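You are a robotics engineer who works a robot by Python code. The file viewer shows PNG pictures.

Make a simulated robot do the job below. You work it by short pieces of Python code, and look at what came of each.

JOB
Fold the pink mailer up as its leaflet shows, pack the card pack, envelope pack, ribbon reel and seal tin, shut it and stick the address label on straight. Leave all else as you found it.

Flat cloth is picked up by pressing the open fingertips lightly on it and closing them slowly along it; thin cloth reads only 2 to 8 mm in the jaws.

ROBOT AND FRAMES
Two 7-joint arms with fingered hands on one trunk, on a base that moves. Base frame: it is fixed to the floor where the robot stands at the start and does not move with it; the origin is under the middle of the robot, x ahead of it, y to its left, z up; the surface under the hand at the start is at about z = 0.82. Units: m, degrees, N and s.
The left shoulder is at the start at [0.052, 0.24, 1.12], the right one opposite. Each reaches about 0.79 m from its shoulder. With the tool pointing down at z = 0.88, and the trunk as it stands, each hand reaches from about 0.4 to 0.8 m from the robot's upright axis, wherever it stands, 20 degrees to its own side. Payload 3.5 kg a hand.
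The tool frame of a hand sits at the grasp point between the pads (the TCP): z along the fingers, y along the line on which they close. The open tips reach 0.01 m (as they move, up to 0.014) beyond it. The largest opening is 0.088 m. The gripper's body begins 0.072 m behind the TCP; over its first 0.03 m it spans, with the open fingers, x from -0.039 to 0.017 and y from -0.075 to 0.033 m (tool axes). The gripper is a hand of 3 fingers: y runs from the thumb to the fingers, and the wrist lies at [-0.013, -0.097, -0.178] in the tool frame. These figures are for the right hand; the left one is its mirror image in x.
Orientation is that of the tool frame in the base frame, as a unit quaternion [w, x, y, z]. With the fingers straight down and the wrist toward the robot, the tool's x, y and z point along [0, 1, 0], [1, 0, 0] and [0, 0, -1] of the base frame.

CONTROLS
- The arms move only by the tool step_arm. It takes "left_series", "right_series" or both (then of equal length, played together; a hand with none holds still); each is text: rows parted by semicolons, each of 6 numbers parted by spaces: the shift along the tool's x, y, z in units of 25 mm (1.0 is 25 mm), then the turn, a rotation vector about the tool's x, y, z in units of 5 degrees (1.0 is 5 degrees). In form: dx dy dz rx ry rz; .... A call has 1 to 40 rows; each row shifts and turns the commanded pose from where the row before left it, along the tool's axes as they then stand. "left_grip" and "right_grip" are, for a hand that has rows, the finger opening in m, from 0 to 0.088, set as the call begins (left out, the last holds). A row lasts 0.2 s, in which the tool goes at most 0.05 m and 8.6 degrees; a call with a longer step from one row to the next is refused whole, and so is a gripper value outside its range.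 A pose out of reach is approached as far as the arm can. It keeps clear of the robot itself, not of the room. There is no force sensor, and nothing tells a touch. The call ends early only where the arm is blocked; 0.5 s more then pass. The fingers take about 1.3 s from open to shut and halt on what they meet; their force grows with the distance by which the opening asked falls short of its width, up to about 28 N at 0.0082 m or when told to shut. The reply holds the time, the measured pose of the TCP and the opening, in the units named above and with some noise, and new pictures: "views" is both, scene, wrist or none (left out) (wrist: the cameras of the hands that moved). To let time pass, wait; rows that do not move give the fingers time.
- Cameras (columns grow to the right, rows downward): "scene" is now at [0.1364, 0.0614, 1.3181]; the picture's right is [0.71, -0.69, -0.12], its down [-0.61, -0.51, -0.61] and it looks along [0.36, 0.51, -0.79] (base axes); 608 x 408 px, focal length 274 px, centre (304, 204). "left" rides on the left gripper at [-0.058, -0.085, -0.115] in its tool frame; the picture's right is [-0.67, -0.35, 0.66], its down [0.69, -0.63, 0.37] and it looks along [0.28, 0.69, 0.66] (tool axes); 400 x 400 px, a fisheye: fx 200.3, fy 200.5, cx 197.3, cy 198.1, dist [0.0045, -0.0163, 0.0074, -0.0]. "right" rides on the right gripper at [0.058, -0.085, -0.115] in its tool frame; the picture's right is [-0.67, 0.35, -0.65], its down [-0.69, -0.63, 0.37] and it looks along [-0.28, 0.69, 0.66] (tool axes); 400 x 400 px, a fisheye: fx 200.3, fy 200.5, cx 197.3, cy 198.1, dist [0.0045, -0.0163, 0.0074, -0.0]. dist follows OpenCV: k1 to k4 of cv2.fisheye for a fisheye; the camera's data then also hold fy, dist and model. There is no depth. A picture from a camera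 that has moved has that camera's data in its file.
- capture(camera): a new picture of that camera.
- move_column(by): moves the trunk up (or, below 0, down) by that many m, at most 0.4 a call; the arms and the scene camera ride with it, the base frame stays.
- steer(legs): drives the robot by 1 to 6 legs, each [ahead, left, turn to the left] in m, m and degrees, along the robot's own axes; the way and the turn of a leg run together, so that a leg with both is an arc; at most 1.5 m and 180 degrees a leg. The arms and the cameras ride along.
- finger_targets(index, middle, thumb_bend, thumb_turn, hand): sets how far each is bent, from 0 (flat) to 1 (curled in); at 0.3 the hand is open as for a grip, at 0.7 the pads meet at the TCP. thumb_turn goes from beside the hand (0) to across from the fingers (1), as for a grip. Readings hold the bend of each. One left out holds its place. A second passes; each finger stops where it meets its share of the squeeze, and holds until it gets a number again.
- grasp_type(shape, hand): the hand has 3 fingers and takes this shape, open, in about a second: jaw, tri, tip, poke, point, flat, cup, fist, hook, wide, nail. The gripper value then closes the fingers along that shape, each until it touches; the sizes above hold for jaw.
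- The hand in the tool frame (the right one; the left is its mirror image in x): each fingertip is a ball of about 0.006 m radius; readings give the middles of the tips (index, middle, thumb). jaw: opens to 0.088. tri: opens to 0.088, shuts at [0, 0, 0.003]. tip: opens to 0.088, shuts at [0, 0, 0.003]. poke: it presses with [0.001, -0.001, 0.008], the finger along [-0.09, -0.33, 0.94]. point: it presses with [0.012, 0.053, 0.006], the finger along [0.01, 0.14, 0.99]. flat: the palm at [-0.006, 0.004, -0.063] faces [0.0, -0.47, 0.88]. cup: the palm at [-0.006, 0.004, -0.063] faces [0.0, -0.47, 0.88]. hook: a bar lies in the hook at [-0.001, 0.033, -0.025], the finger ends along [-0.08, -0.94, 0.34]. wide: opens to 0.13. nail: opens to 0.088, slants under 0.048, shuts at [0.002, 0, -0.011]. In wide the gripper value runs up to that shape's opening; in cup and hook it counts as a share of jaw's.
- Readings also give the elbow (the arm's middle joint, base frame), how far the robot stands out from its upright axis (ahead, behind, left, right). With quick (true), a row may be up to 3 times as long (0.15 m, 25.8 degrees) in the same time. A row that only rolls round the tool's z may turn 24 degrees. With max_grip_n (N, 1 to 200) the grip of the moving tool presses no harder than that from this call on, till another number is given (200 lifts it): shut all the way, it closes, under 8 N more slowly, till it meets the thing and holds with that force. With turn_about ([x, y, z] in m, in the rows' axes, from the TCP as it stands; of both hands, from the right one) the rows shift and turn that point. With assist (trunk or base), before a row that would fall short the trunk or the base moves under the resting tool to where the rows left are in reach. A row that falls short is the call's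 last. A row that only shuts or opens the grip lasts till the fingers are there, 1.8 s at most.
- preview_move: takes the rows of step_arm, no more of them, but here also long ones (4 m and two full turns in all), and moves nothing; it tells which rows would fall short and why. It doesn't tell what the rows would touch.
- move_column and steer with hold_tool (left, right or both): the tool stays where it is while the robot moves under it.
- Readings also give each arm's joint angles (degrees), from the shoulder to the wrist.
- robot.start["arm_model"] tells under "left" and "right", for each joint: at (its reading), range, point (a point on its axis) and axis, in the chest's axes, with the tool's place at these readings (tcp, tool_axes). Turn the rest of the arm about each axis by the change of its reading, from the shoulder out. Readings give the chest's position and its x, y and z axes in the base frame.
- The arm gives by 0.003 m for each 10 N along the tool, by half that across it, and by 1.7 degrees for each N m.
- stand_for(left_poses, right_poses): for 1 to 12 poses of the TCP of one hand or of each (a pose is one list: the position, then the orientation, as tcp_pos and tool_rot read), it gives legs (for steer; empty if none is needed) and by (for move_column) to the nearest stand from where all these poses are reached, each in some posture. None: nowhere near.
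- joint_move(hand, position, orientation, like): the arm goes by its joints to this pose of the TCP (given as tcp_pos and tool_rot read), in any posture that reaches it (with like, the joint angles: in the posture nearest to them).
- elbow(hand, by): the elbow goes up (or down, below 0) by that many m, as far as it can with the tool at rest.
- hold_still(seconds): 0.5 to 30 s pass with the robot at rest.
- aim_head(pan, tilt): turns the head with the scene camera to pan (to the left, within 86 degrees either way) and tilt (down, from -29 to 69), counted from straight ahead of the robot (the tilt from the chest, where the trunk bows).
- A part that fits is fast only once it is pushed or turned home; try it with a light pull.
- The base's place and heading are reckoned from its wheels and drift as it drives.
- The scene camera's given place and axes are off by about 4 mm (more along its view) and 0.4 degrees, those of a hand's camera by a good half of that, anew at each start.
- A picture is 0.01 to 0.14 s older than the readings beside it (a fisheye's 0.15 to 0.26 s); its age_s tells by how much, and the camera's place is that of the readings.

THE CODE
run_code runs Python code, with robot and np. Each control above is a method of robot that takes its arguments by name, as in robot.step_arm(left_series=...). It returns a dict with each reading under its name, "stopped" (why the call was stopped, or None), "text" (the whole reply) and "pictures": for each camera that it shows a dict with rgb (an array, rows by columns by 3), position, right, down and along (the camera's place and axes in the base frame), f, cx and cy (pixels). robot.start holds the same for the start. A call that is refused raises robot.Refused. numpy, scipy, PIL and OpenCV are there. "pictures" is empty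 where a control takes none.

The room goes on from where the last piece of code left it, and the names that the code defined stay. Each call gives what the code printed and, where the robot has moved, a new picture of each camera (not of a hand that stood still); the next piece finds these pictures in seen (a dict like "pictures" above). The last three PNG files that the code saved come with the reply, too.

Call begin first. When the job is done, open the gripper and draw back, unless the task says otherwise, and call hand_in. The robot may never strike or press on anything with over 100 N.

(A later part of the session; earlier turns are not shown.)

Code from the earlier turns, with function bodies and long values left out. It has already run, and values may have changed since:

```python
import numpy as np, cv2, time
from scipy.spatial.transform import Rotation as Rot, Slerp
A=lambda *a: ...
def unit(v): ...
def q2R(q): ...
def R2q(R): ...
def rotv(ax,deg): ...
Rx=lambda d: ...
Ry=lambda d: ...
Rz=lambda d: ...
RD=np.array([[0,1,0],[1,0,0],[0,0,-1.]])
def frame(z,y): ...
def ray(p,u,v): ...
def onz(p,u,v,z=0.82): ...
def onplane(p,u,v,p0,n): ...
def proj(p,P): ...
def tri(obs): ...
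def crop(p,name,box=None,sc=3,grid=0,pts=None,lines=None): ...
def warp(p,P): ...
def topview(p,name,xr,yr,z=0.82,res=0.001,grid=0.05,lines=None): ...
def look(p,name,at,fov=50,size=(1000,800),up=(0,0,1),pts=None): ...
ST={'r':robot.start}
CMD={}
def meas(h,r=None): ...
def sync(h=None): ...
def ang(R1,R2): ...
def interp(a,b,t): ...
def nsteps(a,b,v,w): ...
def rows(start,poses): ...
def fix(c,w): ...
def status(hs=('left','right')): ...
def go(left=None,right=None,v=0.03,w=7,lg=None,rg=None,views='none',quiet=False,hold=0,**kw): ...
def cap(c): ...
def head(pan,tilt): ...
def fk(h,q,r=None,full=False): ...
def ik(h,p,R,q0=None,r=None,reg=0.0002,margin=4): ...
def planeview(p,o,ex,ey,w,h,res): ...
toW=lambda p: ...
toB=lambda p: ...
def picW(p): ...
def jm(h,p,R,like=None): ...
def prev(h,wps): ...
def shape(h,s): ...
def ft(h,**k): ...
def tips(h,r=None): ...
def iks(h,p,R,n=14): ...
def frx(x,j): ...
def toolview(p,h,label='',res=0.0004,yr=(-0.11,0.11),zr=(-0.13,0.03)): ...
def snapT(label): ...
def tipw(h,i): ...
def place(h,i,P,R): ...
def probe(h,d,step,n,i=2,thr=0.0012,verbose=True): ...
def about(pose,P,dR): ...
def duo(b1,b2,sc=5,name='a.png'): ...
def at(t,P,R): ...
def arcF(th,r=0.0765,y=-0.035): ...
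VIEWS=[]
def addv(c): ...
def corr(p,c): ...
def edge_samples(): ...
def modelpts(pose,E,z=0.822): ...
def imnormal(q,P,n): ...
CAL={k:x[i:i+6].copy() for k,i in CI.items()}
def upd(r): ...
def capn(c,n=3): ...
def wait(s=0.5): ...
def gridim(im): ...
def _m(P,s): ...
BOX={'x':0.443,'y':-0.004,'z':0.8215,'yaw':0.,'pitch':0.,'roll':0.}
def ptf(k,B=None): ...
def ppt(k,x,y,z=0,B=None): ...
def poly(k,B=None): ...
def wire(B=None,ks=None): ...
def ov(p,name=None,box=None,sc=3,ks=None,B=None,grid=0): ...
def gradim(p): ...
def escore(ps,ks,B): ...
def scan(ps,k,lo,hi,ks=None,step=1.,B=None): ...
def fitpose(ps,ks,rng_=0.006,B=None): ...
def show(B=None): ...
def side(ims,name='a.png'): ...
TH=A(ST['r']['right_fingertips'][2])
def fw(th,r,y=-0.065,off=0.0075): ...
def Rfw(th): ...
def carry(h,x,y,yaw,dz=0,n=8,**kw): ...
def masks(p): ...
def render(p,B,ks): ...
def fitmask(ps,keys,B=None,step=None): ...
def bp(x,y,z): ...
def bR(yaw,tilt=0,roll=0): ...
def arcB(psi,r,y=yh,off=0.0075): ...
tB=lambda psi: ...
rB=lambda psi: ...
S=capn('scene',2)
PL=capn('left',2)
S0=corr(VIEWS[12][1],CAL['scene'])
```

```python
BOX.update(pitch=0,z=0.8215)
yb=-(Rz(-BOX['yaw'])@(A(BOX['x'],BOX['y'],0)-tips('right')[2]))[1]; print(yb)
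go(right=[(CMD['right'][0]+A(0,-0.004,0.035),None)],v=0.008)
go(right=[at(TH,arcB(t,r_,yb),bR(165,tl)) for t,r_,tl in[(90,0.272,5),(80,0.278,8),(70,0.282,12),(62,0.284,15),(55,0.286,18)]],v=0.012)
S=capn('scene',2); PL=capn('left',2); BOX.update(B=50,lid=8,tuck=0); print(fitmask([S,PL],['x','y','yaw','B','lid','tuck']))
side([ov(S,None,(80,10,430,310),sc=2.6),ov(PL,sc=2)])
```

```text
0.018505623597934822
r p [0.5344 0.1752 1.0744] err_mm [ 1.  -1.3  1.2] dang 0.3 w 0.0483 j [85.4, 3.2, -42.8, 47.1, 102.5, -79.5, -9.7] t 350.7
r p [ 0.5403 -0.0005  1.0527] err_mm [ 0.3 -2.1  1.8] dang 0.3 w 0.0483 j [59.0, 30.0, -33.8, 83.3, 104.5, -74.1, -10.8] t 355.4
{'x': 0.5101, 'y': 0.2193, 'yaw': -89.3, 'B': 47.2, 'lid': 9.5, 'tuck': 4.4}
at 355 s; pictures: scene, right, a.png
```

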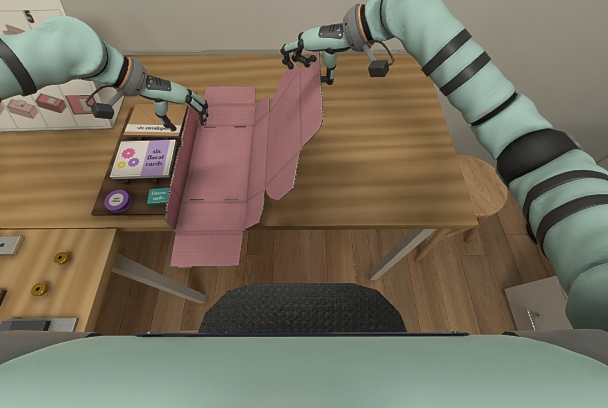

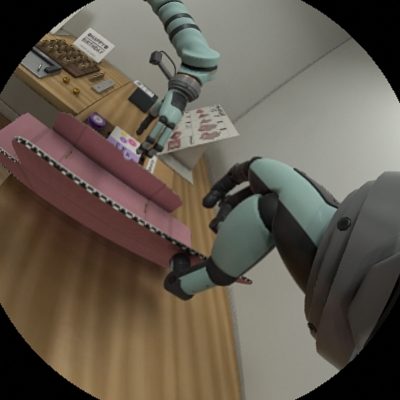

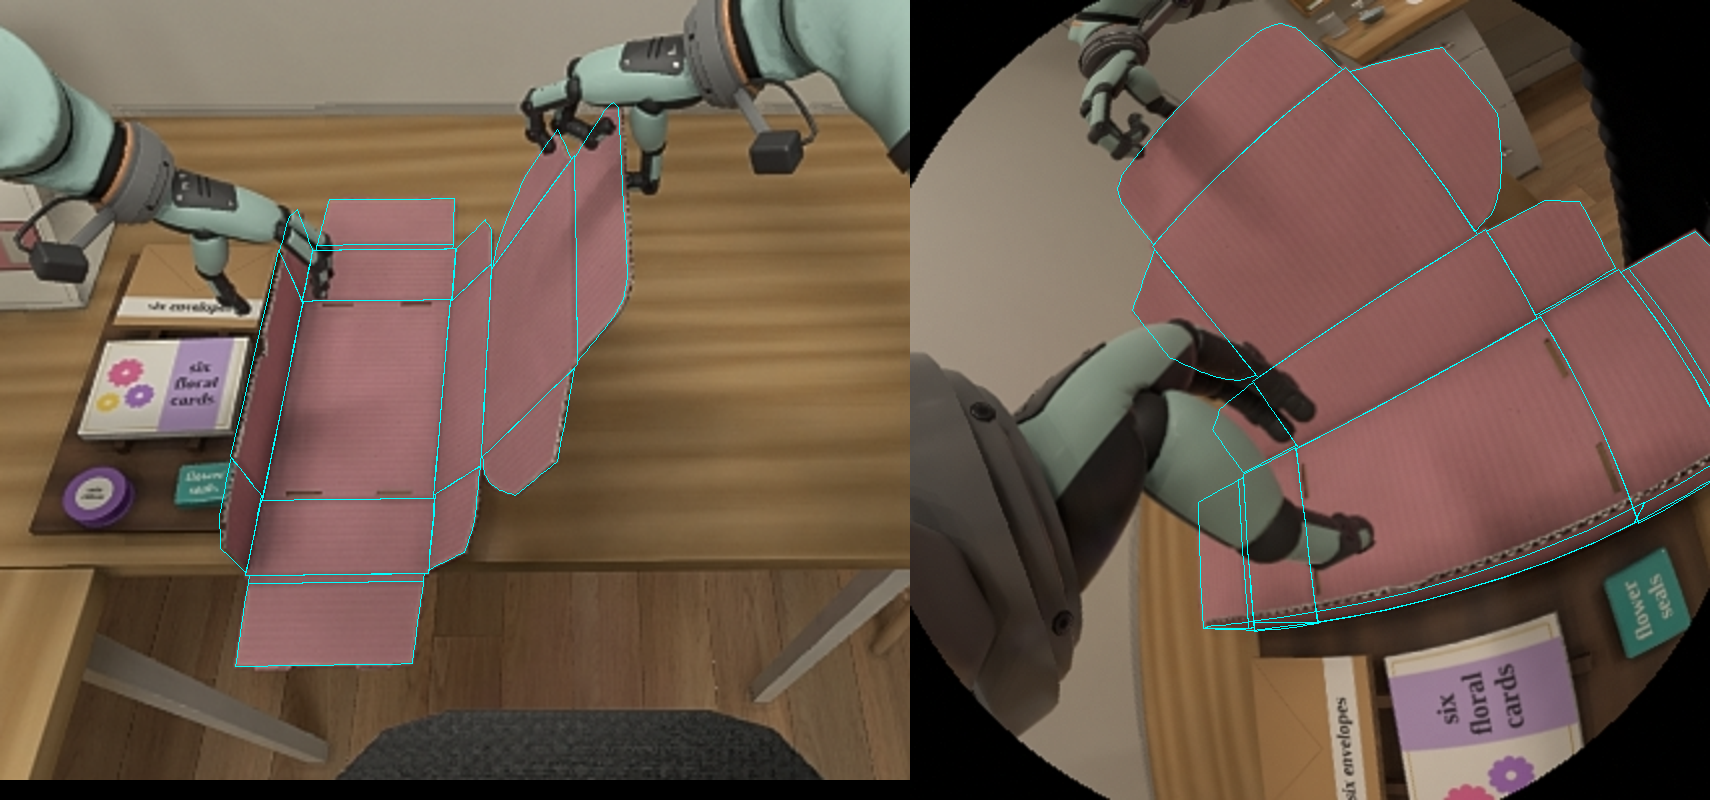

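```python
go(right=[at(TH,arcB(53,0.295,yb),bR(165,18)),at(TH,arcB(51,0.315,yb),bR(165,18)),at(TH,arcB(51,0.36,yb),bR(165,18))],v=0.008)
S=capn('scene',2); PL=capn('left',2); print(fitmask([S,PL],['x','y','yaw','B','lid','tuck']))
print(scan([S,PL],'F',80,110,['F','eFL','eFR']))
side([ov(S,None,(80,10,430,310),sc=2.6),ov(PL,sc=2)])
```

```text
r p [ 0.541  -0.0628  1.0983] err_mm [-0.2 -0.9  2.3] dang 0.4 w 0.0483 j [59.9, 39.0, -29.6, 86.0, 115.6, -80.7, -10.6] t 358.2
{'x': 0.5102, 'y': 0.2189, 'yaw': -89.3, 'B': 43.6, 'lid': 11.5, 'tuck': 1.4}
(88.0, np.float64(0.749), 0.573)
at 358 s; pictures: scene, right, a.png
```

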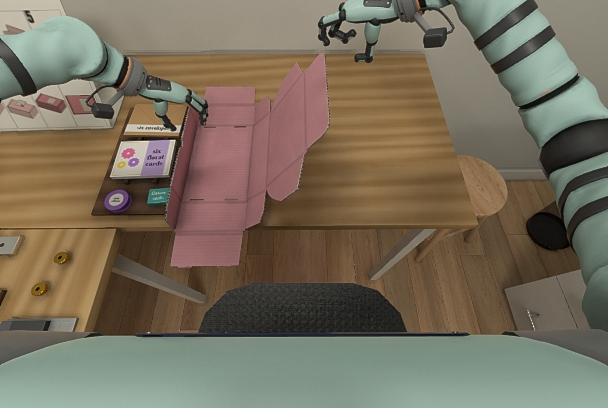

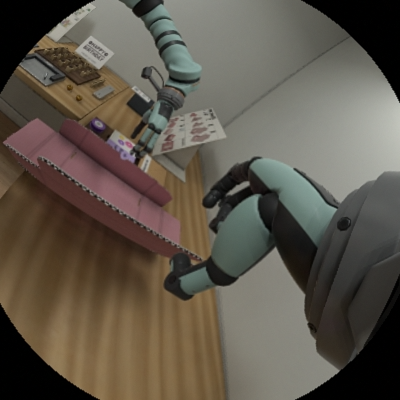

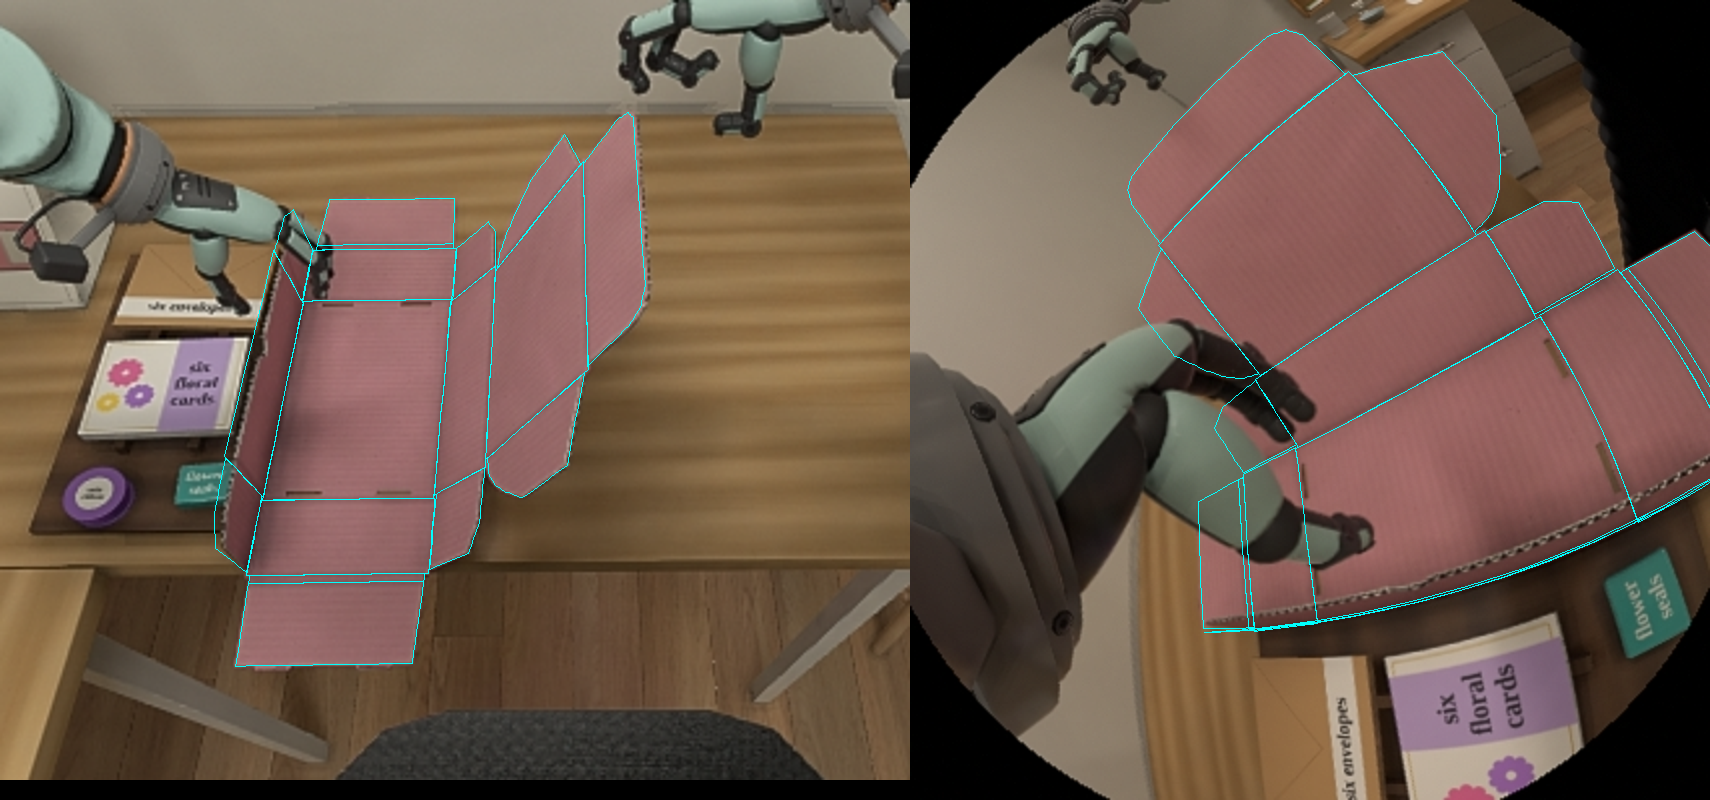

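```python
BOX['F']=93
go(right=(A(0.42,-0.33,1.10),Rz(60)@RD),quiet=True)
Pg=ppt('F',-0.0795-0.056,0.028); Rg=bR(0); print(Pg)
go(left=[(Pg+A(0,0,0.06),Rg)],lg=0.034)
go(left=(Pg,Rg),v=0.012)
r=go(left=(None,None),lg=0.0); wait(0.3); print(ST['r']['left_fingertips'],ST['r']['left_width'])
carry('left',0.505,0.02,-89.3,n=4)
S=capn('scene',2); print(fitmask([S],['x','y','yaw'])); ov(S,'a.png',(130,10,530,310),sc=3)
```

```text
[0.5373 0.2958 0.8774]
l p [0.5383 0.293  0.9338] err_mm [ 1.  -2.8 -3.6] dang 0.3 w 0.0347 j [66.0, 56.6, -70.6, 57.7, 150.9, -82.9, -63.9] t 363.0
l p [0.5378 0.2953 0.8738] err_mm [ 0.5 -0.5 -3.6] dang 0.4 w 0.0347 j [58.8, 49.9, -61.9, 50.3, 143.5, -84.0, -67.4] t 364.5
l p [0.5382 0.2956 0.874 ] err_mm [ 0.9 -0.2 -3.4] dang 0.4 w 0.0001 j [58.8, 49.9, -61.9, 50.1, 143.5, -84.1, -67.5] t 366.8
Traceback (most recent call last):
  File "code53", line 7, in <module>
    r=go(left=(None,None),lg=0.0); wait(0.3); print(ST['r']['left_fingertips'],ST['r']['left_width'])
                                   ~~~~^^^^^
  File "code30", line 20, in wait
    def wait(s=0.5): return upd(robot.hold_still(seconds=s))
                                ~~~~~~~~~~~~~~~~^^^^^^^^^^^
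Refused: 0.3 is not a number from 0.5 to 30
at 367 s; pictures: scene, right, left
```

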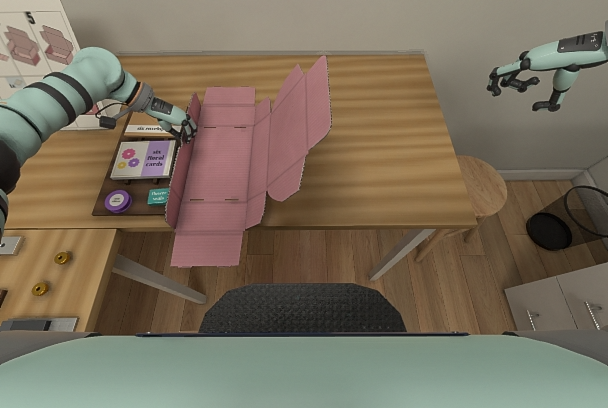

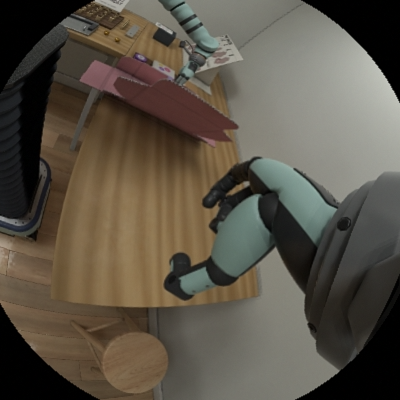

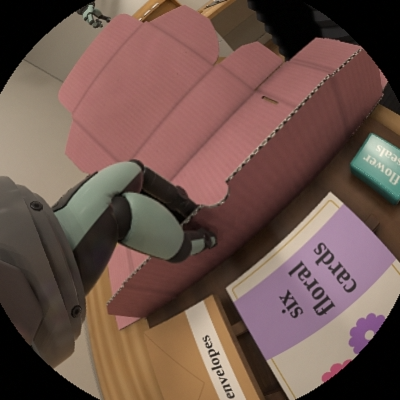

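```python
def wait(s=0.5): return upd(robot.hold_still(seconds=max(s,0.5)))
def mavg(h,n=3):
    ps=[];Rs=[]
    for i in range(n):
        upd(robot.capture(camera=h)); p,R=meas(h); ps.append(p); Rs.append(R)
    return np.mean(ps,0),Rot.from_matrix(Rs).mean().as_matrix()
def trim(h):
    want=CMD[h]; m=mavg(h); print('trim',h,np.round((m[0]-want[0])*1000,1),round(ang(m[1],want[1]),2)); CMD[h]=m
    go(**{h:want},quiet=True)
carry('left',0.505,0.02,-89.3,n=4)
S=capn('scene',2); print(fitmask([S],['x','y','yaw'])); ov(S,'a.png',(130,10,530,310),sc=3)
```

```text
l p [0.533  0.0955 0.8752] err_mm [ 0.9 -1.4 -2.2] dang 0.3 w 0.0001 j [65.0, 36.5, -68.6, 63.2, 126.8, -65.7, -47.4] t 372.9
{'x': 0.4973, 'y': 0.0181, 'yaw': -94.1}
at 373 s; pictures: scene, left, a.png
```

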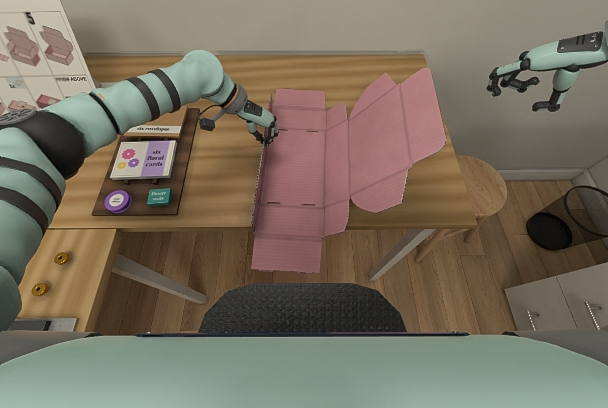

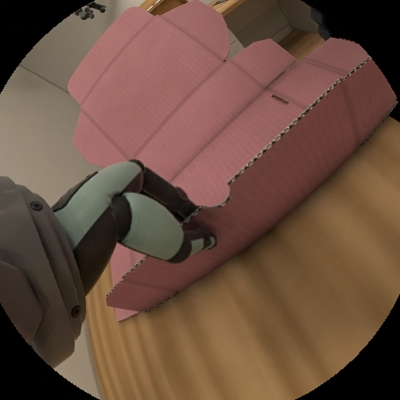

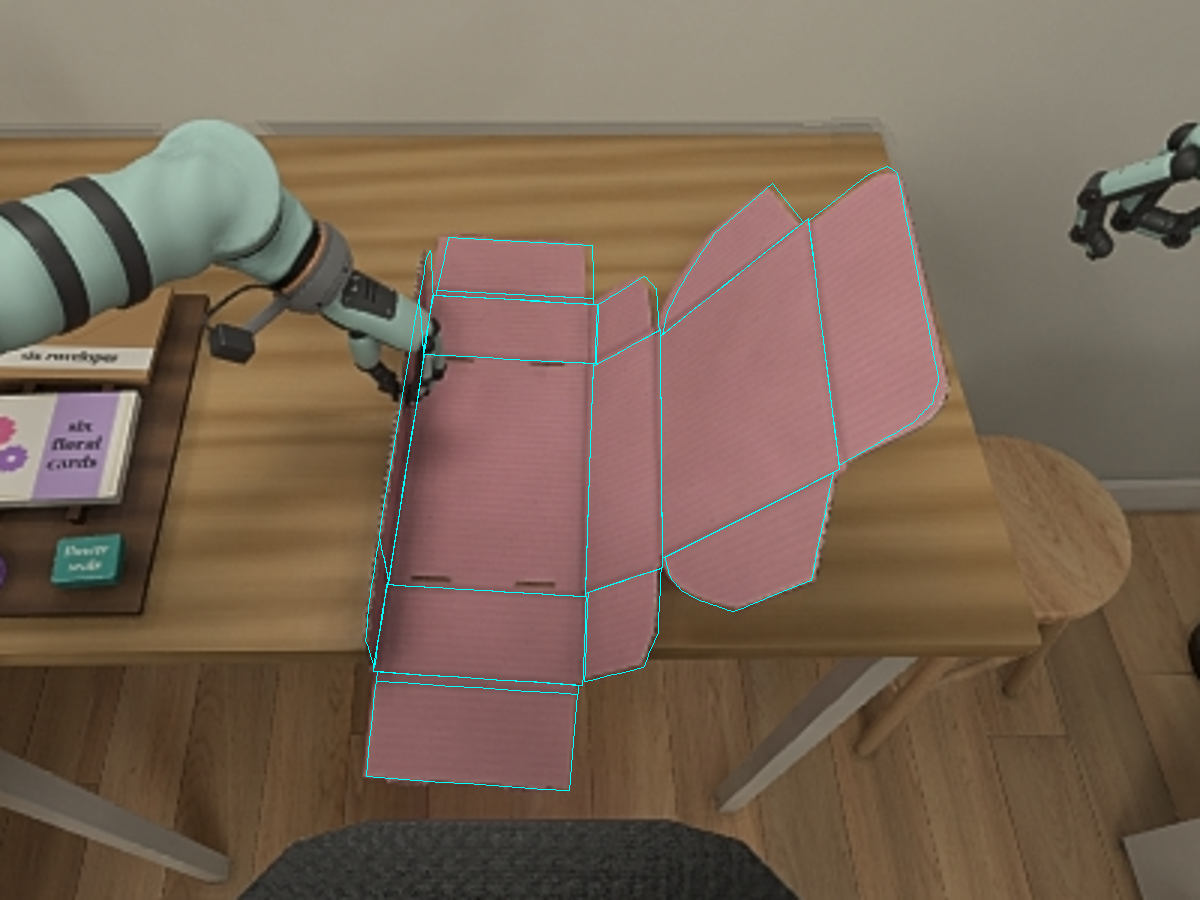

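```python
go(left=(None,None),lg=0.04); wait(0.5)
go(left=(CMD['left'][0]+A(0,0,0.06),None),v=0.015); trim('left')
S=capn('scene',2); PL=capn('left',2); print(fitmask([S,PL],['x','y','yaw','B','lid','F']))
RLb=bR(20)
go(left=[(bp(-0.028,0.0,0.11),RLb),(bp(-0.028,0.0,0.016),RLb)],v=0.02)
go(left=(bp(-0.028,0.0,0.0065),RLb),v=0.003); print(tips('left'))
shape('right','point'); wait(1.5); IP=A(ST['r']['right_fingertips'][0]); print(ST['r']['right_fingertips'])
S=capn('scene',2); PL=capn('left',2); print(fitmask([S,PL],['x','y','yaw','B','lid'],step=0.4))
yb=-0.02
pth=[at(IP,bp(0.25,-0.25,0.16),bR(150,25)),at(IP,bp(0.23,-0.22,0.05),bR(150,33)),at(IP,bp(0.20,yb,0.04),bR(160,33)),at(IP,arcB(40,0.06,yb),bR(160,33))]
prev('right',pth+[at(IP,arcB(125,0.062,yb),bR(160,20))])
```

```text
l p [0.5327 0.0957 0.8745] err_mm [ 0.6 -1.2 -2.9] dang 0.3 w 0.0385 j [64.9, 36.5, -68.6, 63.4, 126.7, -65.6, -47.3] t 374.5
l p [0.534  0.0954 0.9339] err_mm [ 1.9 -1.5 -3.5] dang 0.3 w 0.0385 j [70.1, 41.7, -69.1, 70.5, 129.5, -68.3, -40.3] t 376.1
trim left [ 1.9 -1.5 -3.5] 0.28
{'x': 0.4982, 'y': 0.0234, 'yaw': -93.2, 'B': 42.4, 'lid': 10.3, 'F': 98.2}
l p [0.4983 0.0503 0.8376] err_mm [-1.5 -1.   0.1] dang 0.4 w 0.0385 j [63.9, 37.2, -78.7, 77.2, 102.9, -42.0, -20.2] t 378.9
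l p [0.4996 0.0511 0.833 ] err_mm [-0.1 -0.3  5. ] dang 0.4 w 0.0396 j [63.1, 36.4, -78.3, 75.8, 103.2, -41.6, -21.7] t 380.1
[[0.5022 0.0241 0.8297]
 [0.5152 0.0299 0.8301]
 [0.4921 0.0762 0.8305]]
[[0.0122, 0.0519, 0.0002], [-0.0081, -0.0058, -0.048], [0.0147, 0.0254, -0.0225]]
{'x': 0.4995, 'y': 0.0236, 'yaw': -93.3, 'B': 41.6, 'lid': 11.1}
every row is in reach
at 383 s; pictures: scene, right, left
```

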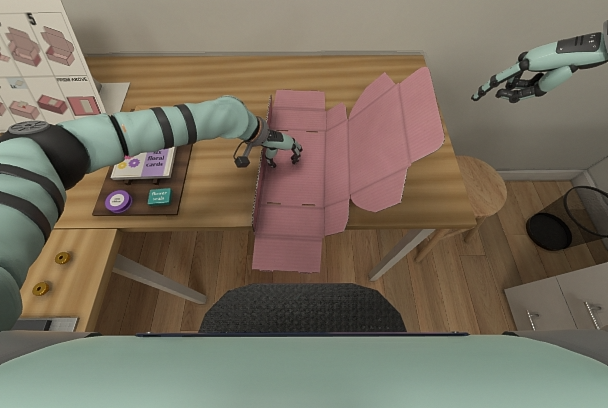

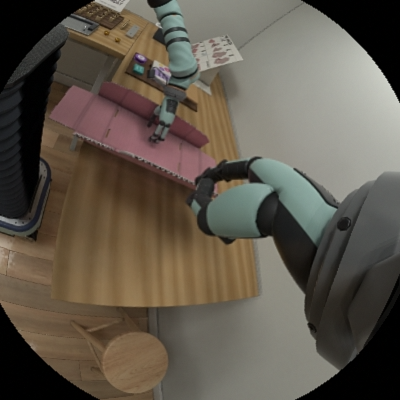

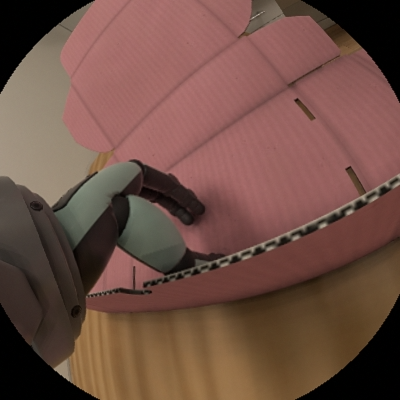

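```python
pth=[at(IP,bp(0.34,-0.07,0.24),bR(155,15)),at(IP,bp(0.33,-0.07,0.07),bR(155,30)),at(IP,bp(0.20,yb,0.04),bR(160,33)),at(IP,arcB(36,0.06,yb),bR(160,33))]
if prev('right',pth):
    go(right=pth[:3],v=0.025); go(right=pth[3],v=0.01)
    go(right=[at(IP,arcB(t,0.062,yb),bR(160,33)) for t in np.arange(40,91,5)],v=0.008); print(tips('right')[0], CMD['right'][0]+CMD['right'][1]@IP)
    BOX.update(B=88)
    S=capn('scene',2); PL=capn('left',2); print(fitmask([S,PL],['x','y','yaw','B','lid'],step=0.5))
    side([ov(S,None,(180,10,510,310),sc=2.6),ov(PL,sc=2)])
```

```text
every row is in reach
r p [ 0.4628 -0.2218  0.8347] err_mm [ 1.1 -2.   1.3] dang 0.3 w 0.0001 j [14.8, 31.4, -6.6, 76.2, 123.8, -75.5, -64.2] t 387.8
r p [ 0.4686 -0.1526  0.8244] err_mm [ 2.9 -0.2  1.8] dang 0.3 w 0.0001 j [15.8, 25.3, -11.1, 78.9, 114.4, -68.0, -62.6] t 389.6
r p [ 0.4705 -0.1086  0.8564] err_mm [ 2.1 -1.6  1. ] dang 0.2 w 0.0806 j [17.1, 24.5, -15.0, 86.8, 106.5, -62.9, -53.1] t 392.2
[ 0.4775 -0.0649  0.8855] [ 0.4744 -0.0621  0.8835]
{'x': 0.4988, 'y': 0.024, 'yaw': -93.4, 'B': 88.5, 'lid': 8.3}
at 392 s; pictures: scene, right, a.png
```

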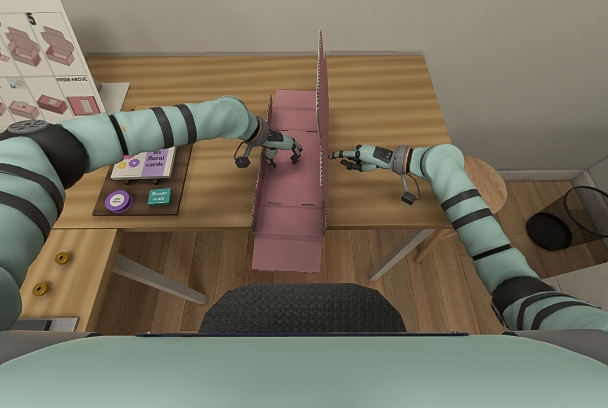

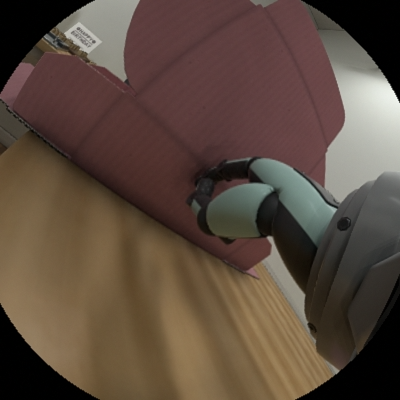

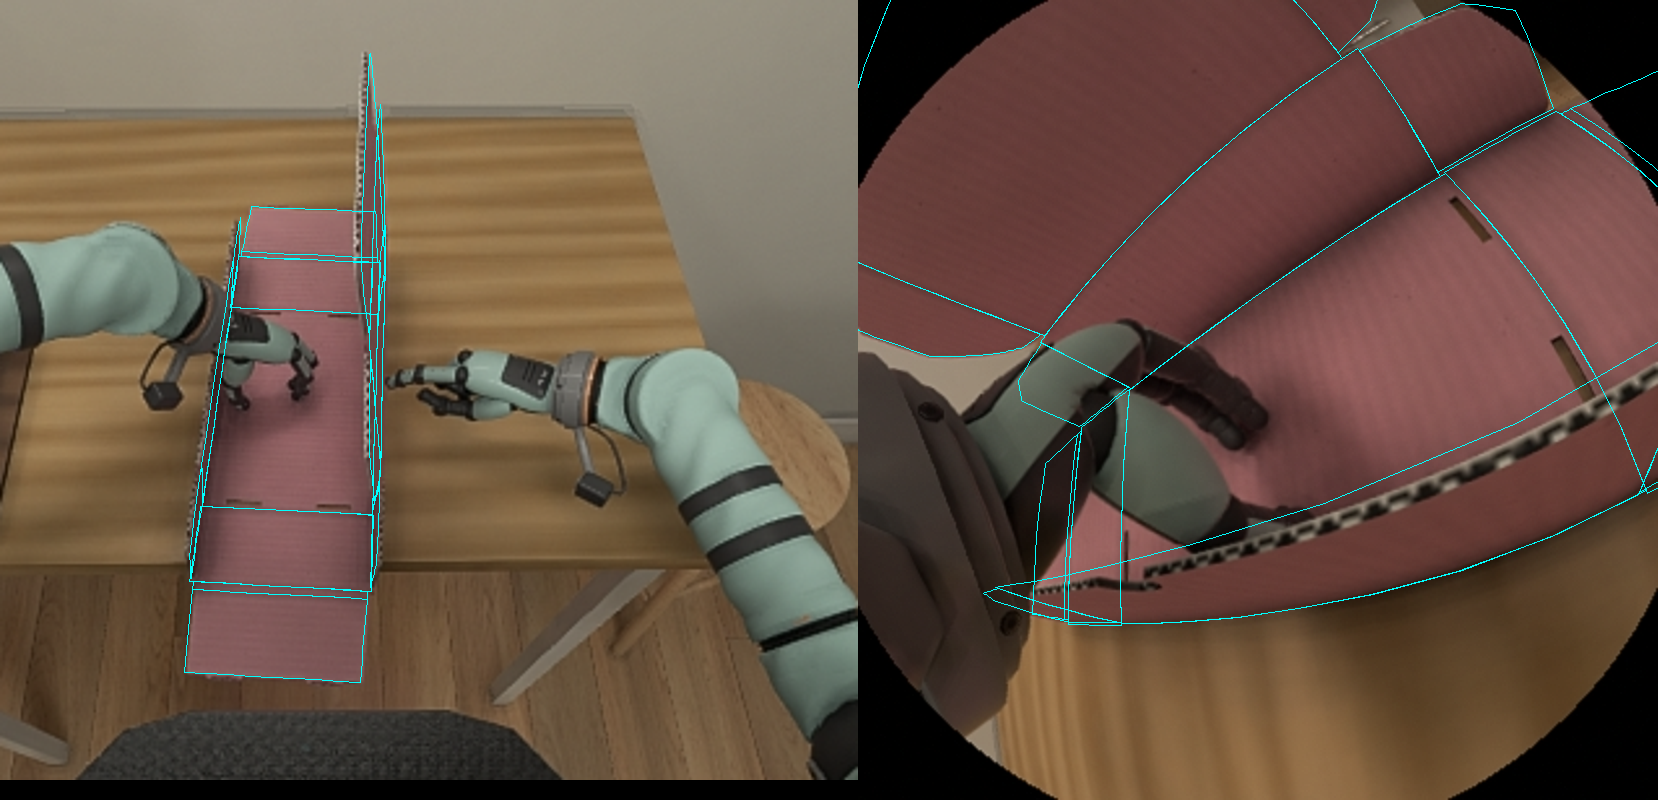

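```python
BOX['F']=93
go(right=[at(IP,arcB(t,0.062,yb),bR(160,33-(t-90)*0.3)) for t in np.arange(95,131,5)],v=0.006); print(tips('right')[0], CMD['right'][0]+CMD['right'][1]@IP)
BOX.update(B=126,lid=0)
S=capn('scene',2); PL=capn('left',2); PR=capn('right',2); print(fitmask([S,PL,PR],['x','y','yaw','B','lid'],step=0.5))
I1=ov(PR,sc=2)
go(right=[at(IP,arcB(t,0.062,yb),bR(160,25)) for t in np.arange(125,69,-5)],v=0.006)
BOX.update(B=92,lid=5)
S=capn('scene',2); PL=capn('left',2); PR=capn('right',2); print(fitmask([S,PL,PR],['x','y','yaw','B','lid'],step=0.5))
side([I1,ov(PL,sc=2)])
```

```text
r p [ 0.4689 -0.0718  0.8589] err_mm [ 0.9 -2.3  3.5] dang 1.0 w 0.0806 j [22.8, 25.4, -24.0, 91.7, 88.1, -61.9, -31.8] t 394.3
[ 0.4789 -0.0218  0.8807] [ 0.4761 -0.0201  0.8738]
{'x': 0.5005, 'y': 0.0245, 'yaw': -93.3, 'B': 127.3, 'lid': -1.6}
r p [ 0.4697 -0.1309  0.8577] err_mm [ 2.8 -0.9  2.3] dang 0.3 w 0.0 j [19.2, 30.3, -18.3, 89.6, 101.8, -63.8, -43.7] t 397.3
{'x': 0.4995, 'y': 0.0245, 'yaw': -93.6, 'B': 83.1, 'lid': 8.8}
at 397 s; pictures: scene, right, a.png
```

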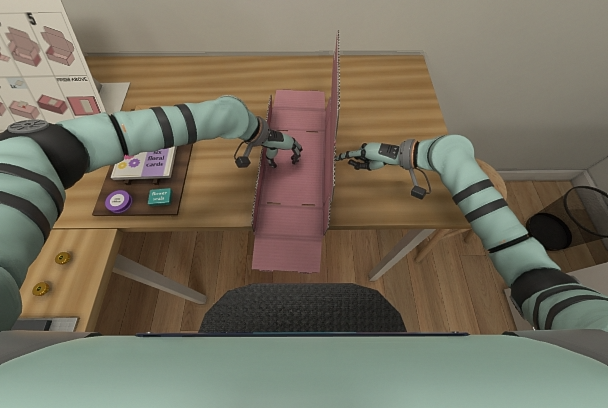

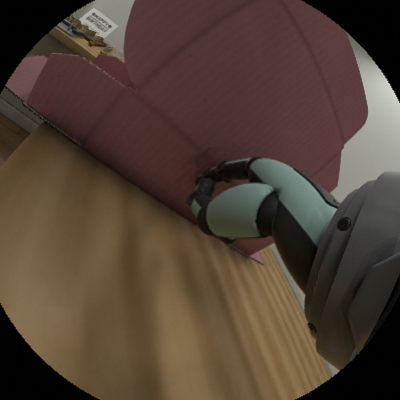

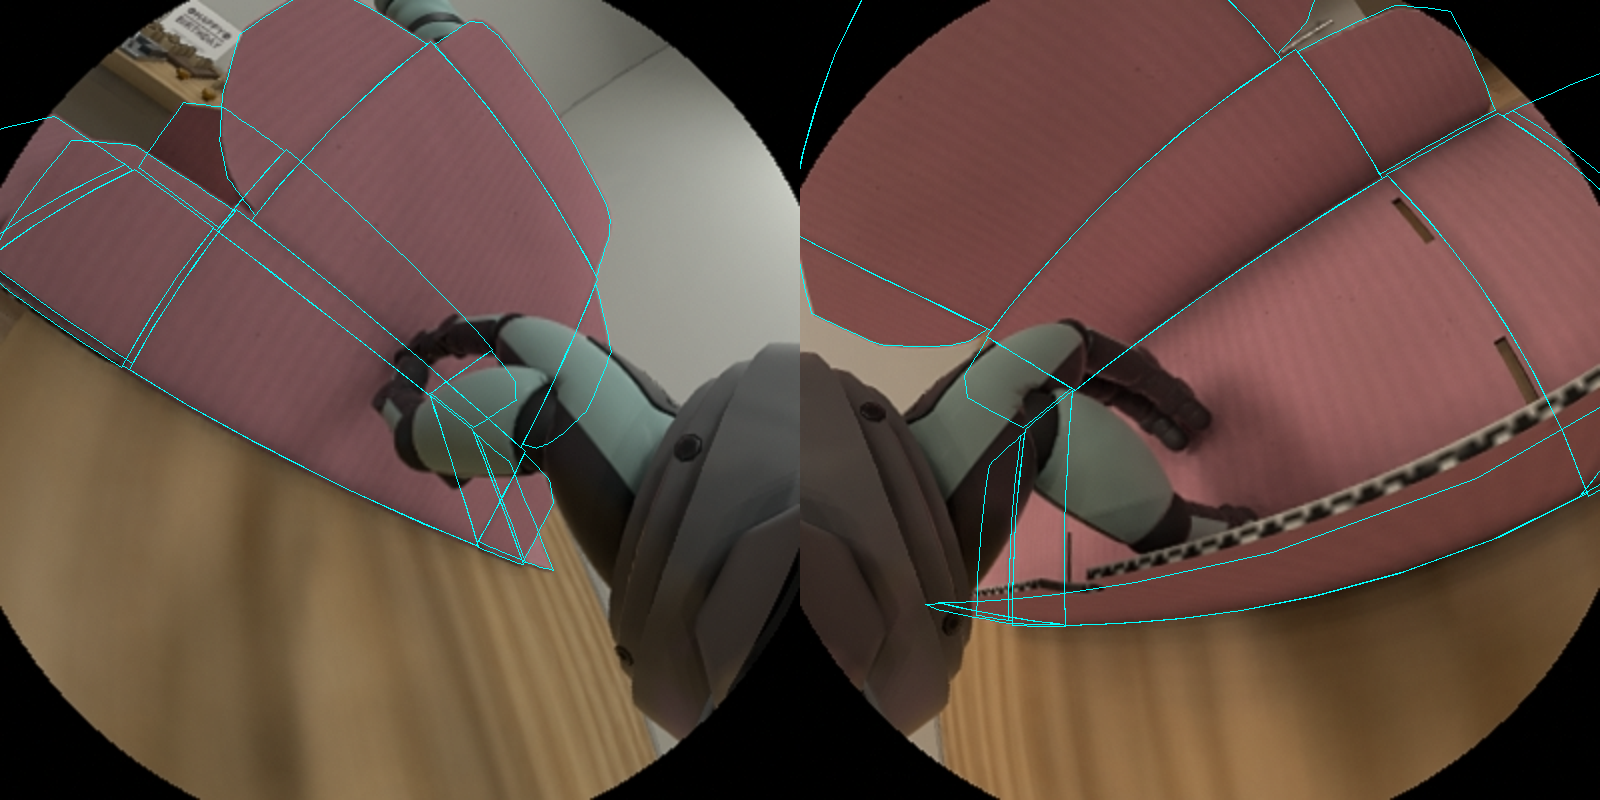

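```python
go(left=(bp(-0.028,0.0,0.016),RLb),v=0.004); go(left=(None,None),lg=0.02)
go(left=(bp(-0.043,0.0,0.015),RLb),v=0.004); go(left=(bp(-0.043,0.0,0.0065),RLb),v=0.003); print(tips('left'))
S=capn('scene',2); PL=capn('left',2); print(fitmask([S,PL],['x','y','yaw','B','lid'],step=0.4))
go(right=[at(IP,arcB(t,0.062,yb),bR(160,25)) for t in np.arange(75,141,5)],v=0.006); print(tips('right')[0], CMD['right'][0]+CMD['right'][1]@IP)
BOX.update(B=136,lid=0)
S=capn('scene',2); PL=capn('left',2); PR=capn('right',2); print(fitmask([S,PL,PR],['x','y','yaw','B','lid'],step=0.5))
I1=ov(PR,sc=2)
go(right=[at(IP,arcB(t,0.062,yb),bR(160,25)) for t in np.arange(135,69,-5)],v=0.006)
BOX.update(B=90,lid=5)
S=capn('scene',2); PL=capn('left',2); PR=capn('right',2); print(fitmask([S,PL,PR],['x','y','yaw','B','lid'],step=0.5))
side([I1,ov(PL,sc=2)])
```

```text
l p [0.4997 0.0515 0.8392] err_mm [-1.6 -1.   1.7] dang 0.2 w 0.0402 j [63.8, 37.2, -78.5, 77.1, 102.3, -41.7, -19.7] t 398.4
l p [0.4997 0.0516 0.8391] err_mm [-1.5 -0.9  1.6] dang 0.2 w 0.0191 j [63.7, 37.2, -78.5, 77.0, 102.3, -41.7, -19.8] t 399.7
l p [0.5023 0.0666 0.8374] err_mm [ 0.1 -0.8  0.9] dang 0.3 w 0.0194 j [62.7, 39.0, -77.6, 77.6, 103.7, -42.3, -21.9] t 401.0
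l p [0.5017 0.0664 0.8326] err_mm [-0.5 -0.9  4.6] dang 0.3 w 0.0197 j [62.2, 38.3, -77.3, 76.3, 104.0, -42.2, -23.1] t 401.8
[[0.5015 0.05   0.8294]
 [0.5143 0.0547 0.83  ]
 [0.4969 0.0824 0.8299]]
{'x': 0.4989, 'y': 0.0261, 'yaw': -93.8, 'B': 83.0, 'lid': 8.5}
r p [ 0.47   -0.0593  0.8489] err_mm [ 1.3 -1.9  3.6] dang 0.9 w 0.0 j [21.7, 23.2, -23.8, 88.6, 90.9, -57.8, -39.3] t 405.3
[ 0.4793 -0.0102  0.8731] [ 0.4765 -0.0093  0.8671]
{'x': 0.5008, 'y': 0.0277, 'yaw': -93.6, 'B': 135.8, 'lid': -10.1}
r p [ 0.4687 -0.1269  0.8574] err_mm [ 2.2 -0.2  2. ] dang 0.4 w 0.0805 j [19.0, 30.2, -18.7, 90.4, 100.6, -63.0, -42.7] t 408.5
{'x': 0.4993, 'y': 0.0294, 'yaw': -93.0, 'B': 91.9, 'lid': 3.0}
at 408 s; pictures: scene, right, left, a.png
```

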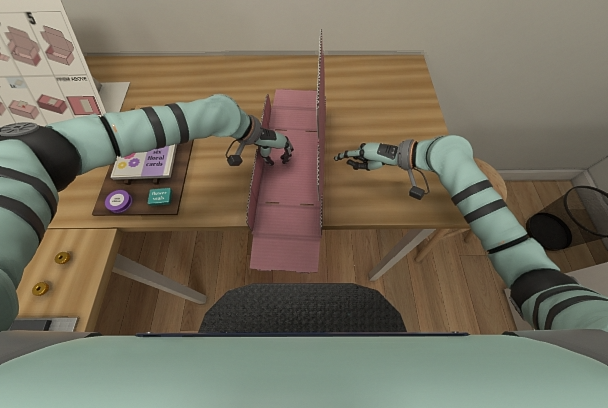

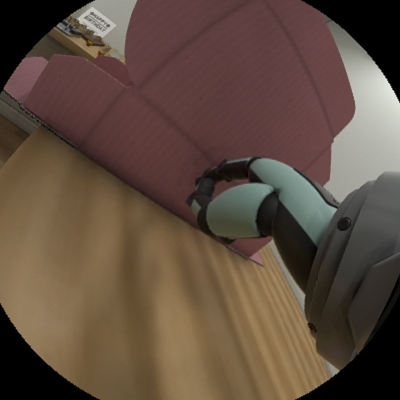

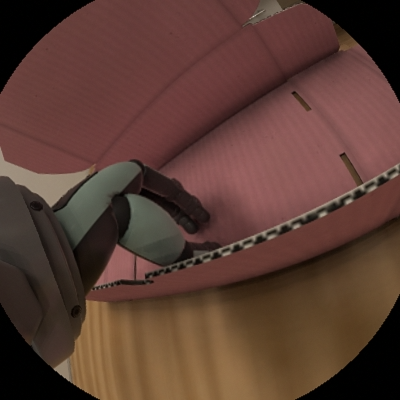

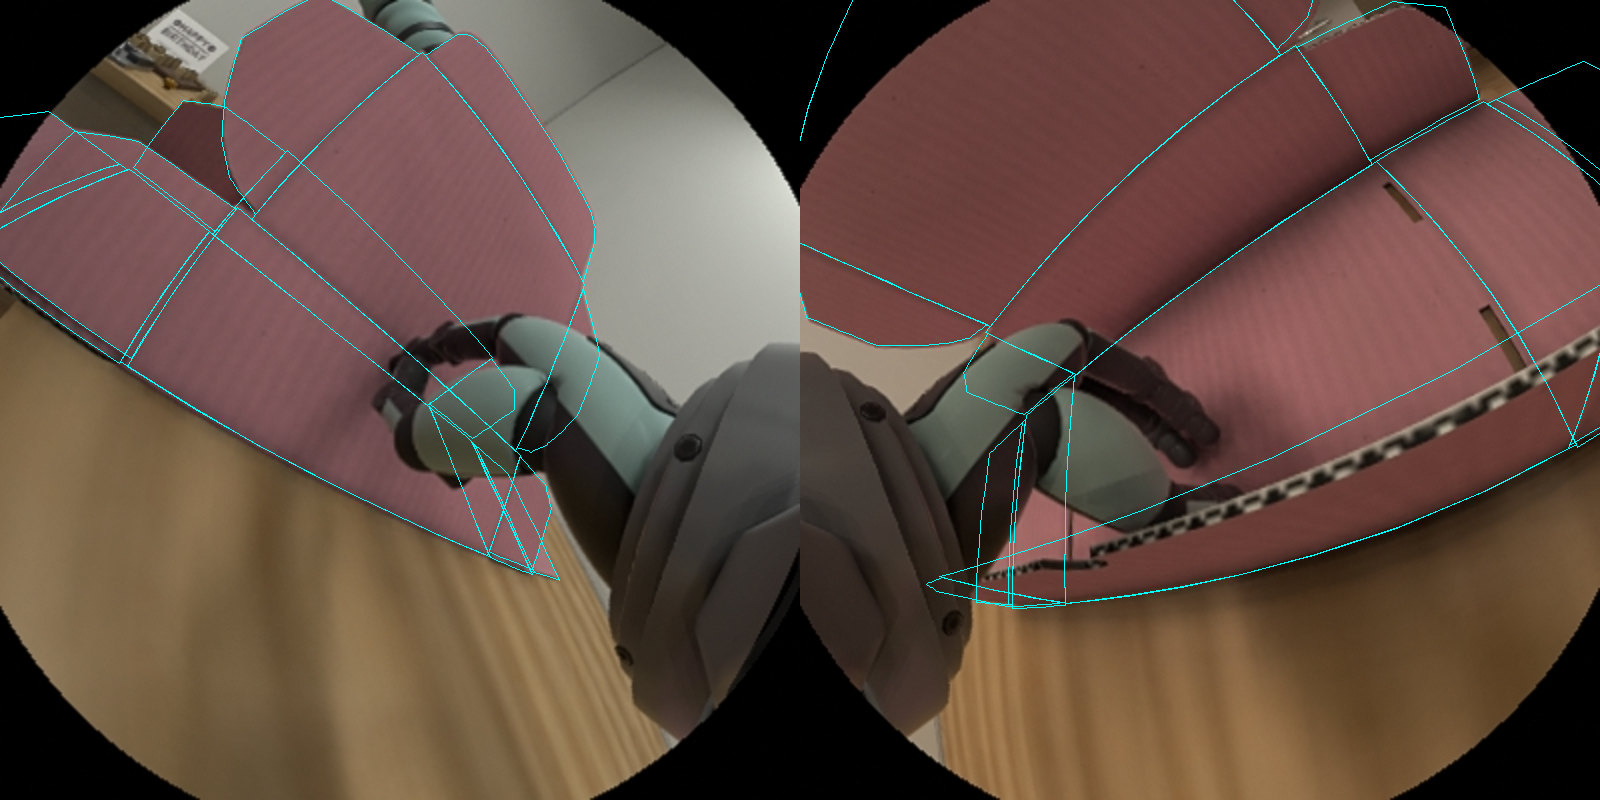

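```python
go(right=[at(IP,bp(0.22,-0.06,0.09),bR(155,25)),(A(0.42,-0.36,1.02),Rz(50)@RD)],v=0.025)
go(left=[(bp(-0.043,0.0,0.016),RLb),(bp(-0.033,0.0,0.03),RLb),(bp(-0.035,0.0,0.11),RLb)],v=0.008)
go(left=(bp(-0.0795,0.028,0.115),bR(0)),lg=0.045); trim('left')
S=capn('scene',2); PL=capn('left',2); PR=capn('right',2); print(fitmask([S,PL,PR],['x','y','yaw','B','lid','F'],step=0.5)); print(scan([PL],'F',80,100,['F','eFL','eFR']))
side([ov(S,None,(180,10,430,310),sc=2.6),ov(PL,sc=2)])
```

```text
r p [ 0.42   -0.3612  1.021 ] err_mm [ 0.  -1.2  1. ] dang 0.6 w 0.0805 j [14.3, 76.7, -4.8, 107.8, 119.2, -77.8, -7.9] t 412.2
l p [0.5007 0.0648 0.9331] err_mm [-0.4  0.5  1.6] dang 0.3 w 0.0191 j [72.4, 47.0, -77.4, 89.5, 107.2, -48.3, -10.3] t 416.0
l p [0.5315 0.1089 0.938 ] err_mm [0.1 1.6 1.5] dang 0.3 w 0.0429 j [69.9, 42.8, -68.3, 70.1, 132.8, -72.0, -44.2] t 416.9
trim left [0.1 1.6 1.5] 0.34
{'x': 0.4993, 'y': 0.0326, 'yaw': -93.5, 'B': 97.3, 'lid': -5.4, 'F': 92.9}
(88.0, np.float64(0.718), 0.431)
at 418 s; pictures: scene, right, left, a.png
```

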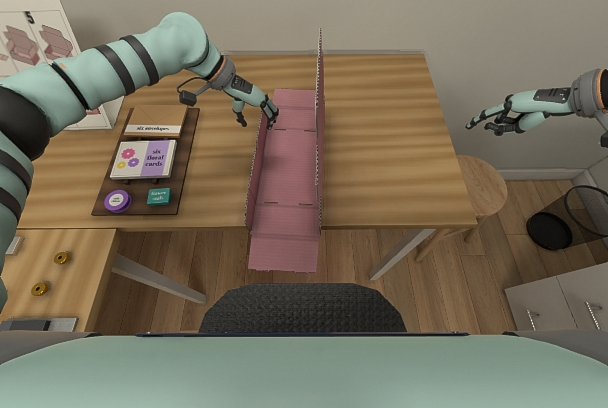

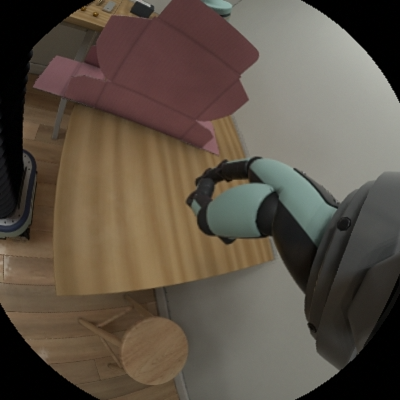

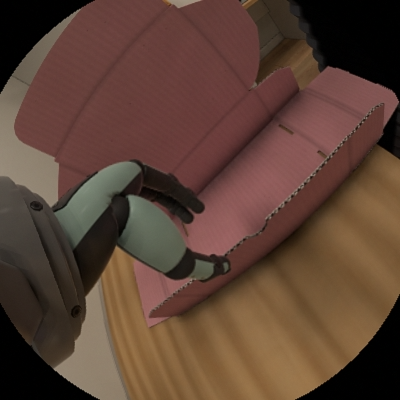

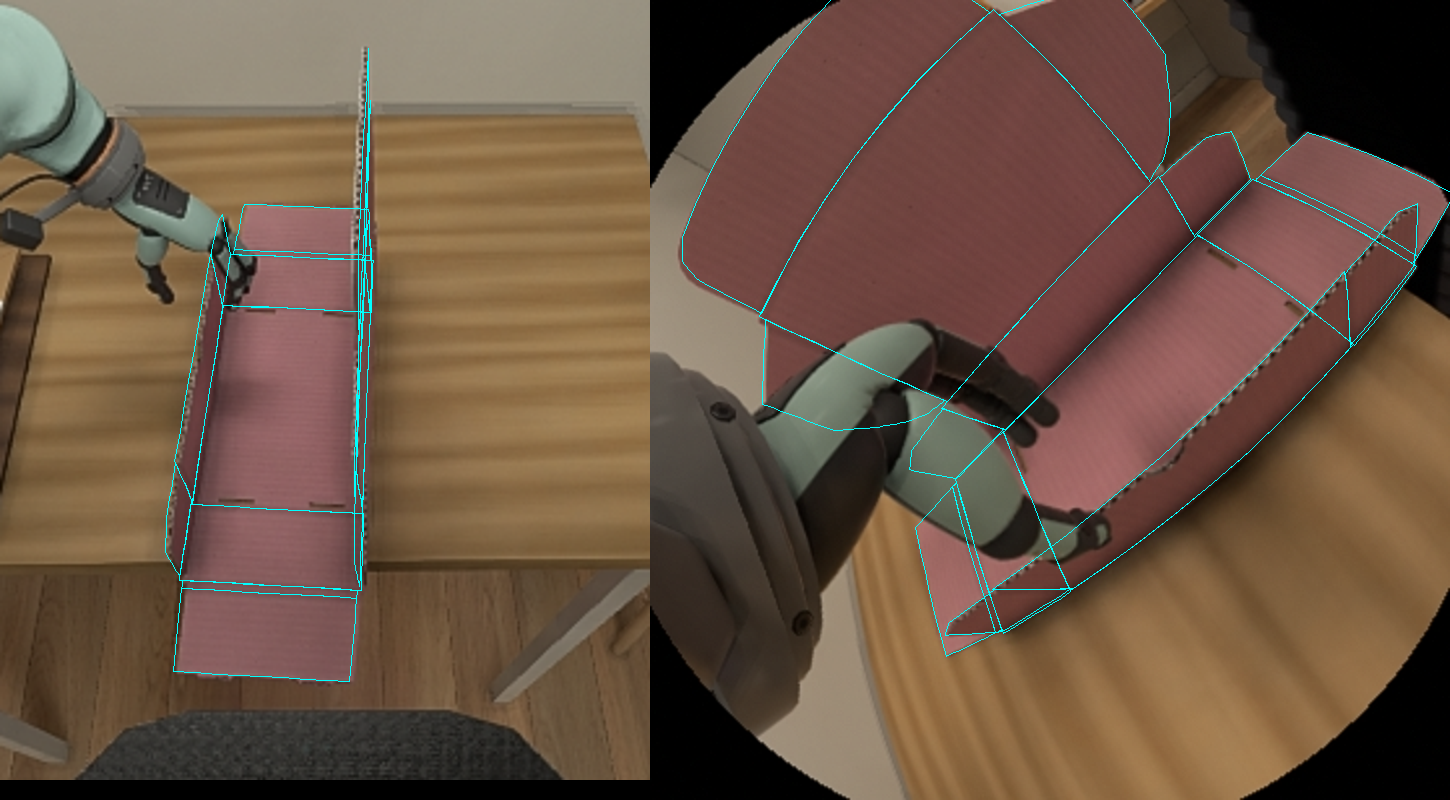

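```python
BOX.update(B=92,lid=2,F=89)
Pg=ppt('F',-0.0795-0.045,0.028); Rg=bR(0)
go(left=(Pg,Rg),v=0.012); go(left=(None,None),lg=0.0); wait(0.5)
carry('left',0.505,-0.035,-45,n=6)
S=capn('scene',2); print(fitmask([S],['x','y','yaw'])); ov(S,'a.png',(130,0,530,310),sc=2.5)
```

```text
l p [0.5303 0.111  0.866 ] err_mm [-1.9  0.  -0.5] dang 0.4 w 0.0433 j [64.6, 36.8, -69.2, 60.9, 130.3, -68.6, -53.3] t 419.8
l p [0.5304 0.1111 0.8663] err_mm [-1.8  0.1 -0.2] dang 0.4 w 0.0002 j [64.7, 36.8, -69.2, 61.0, 130.3, -68.6, -53.2] t 421.7
l p [0.4663 0.0405 0.866 ] err_mm [-1.7 -1.1 -0.5] dang 0.5 w 0.0002 j [64.3, 42.1, -80.7, 99.6, 57.6, -50.5, 53.8] t 426.1
{'x': 0.491, 'y': -0.0381, 'yaw': -53.5}
at 426 s; pictures: scene, left, a.png
```

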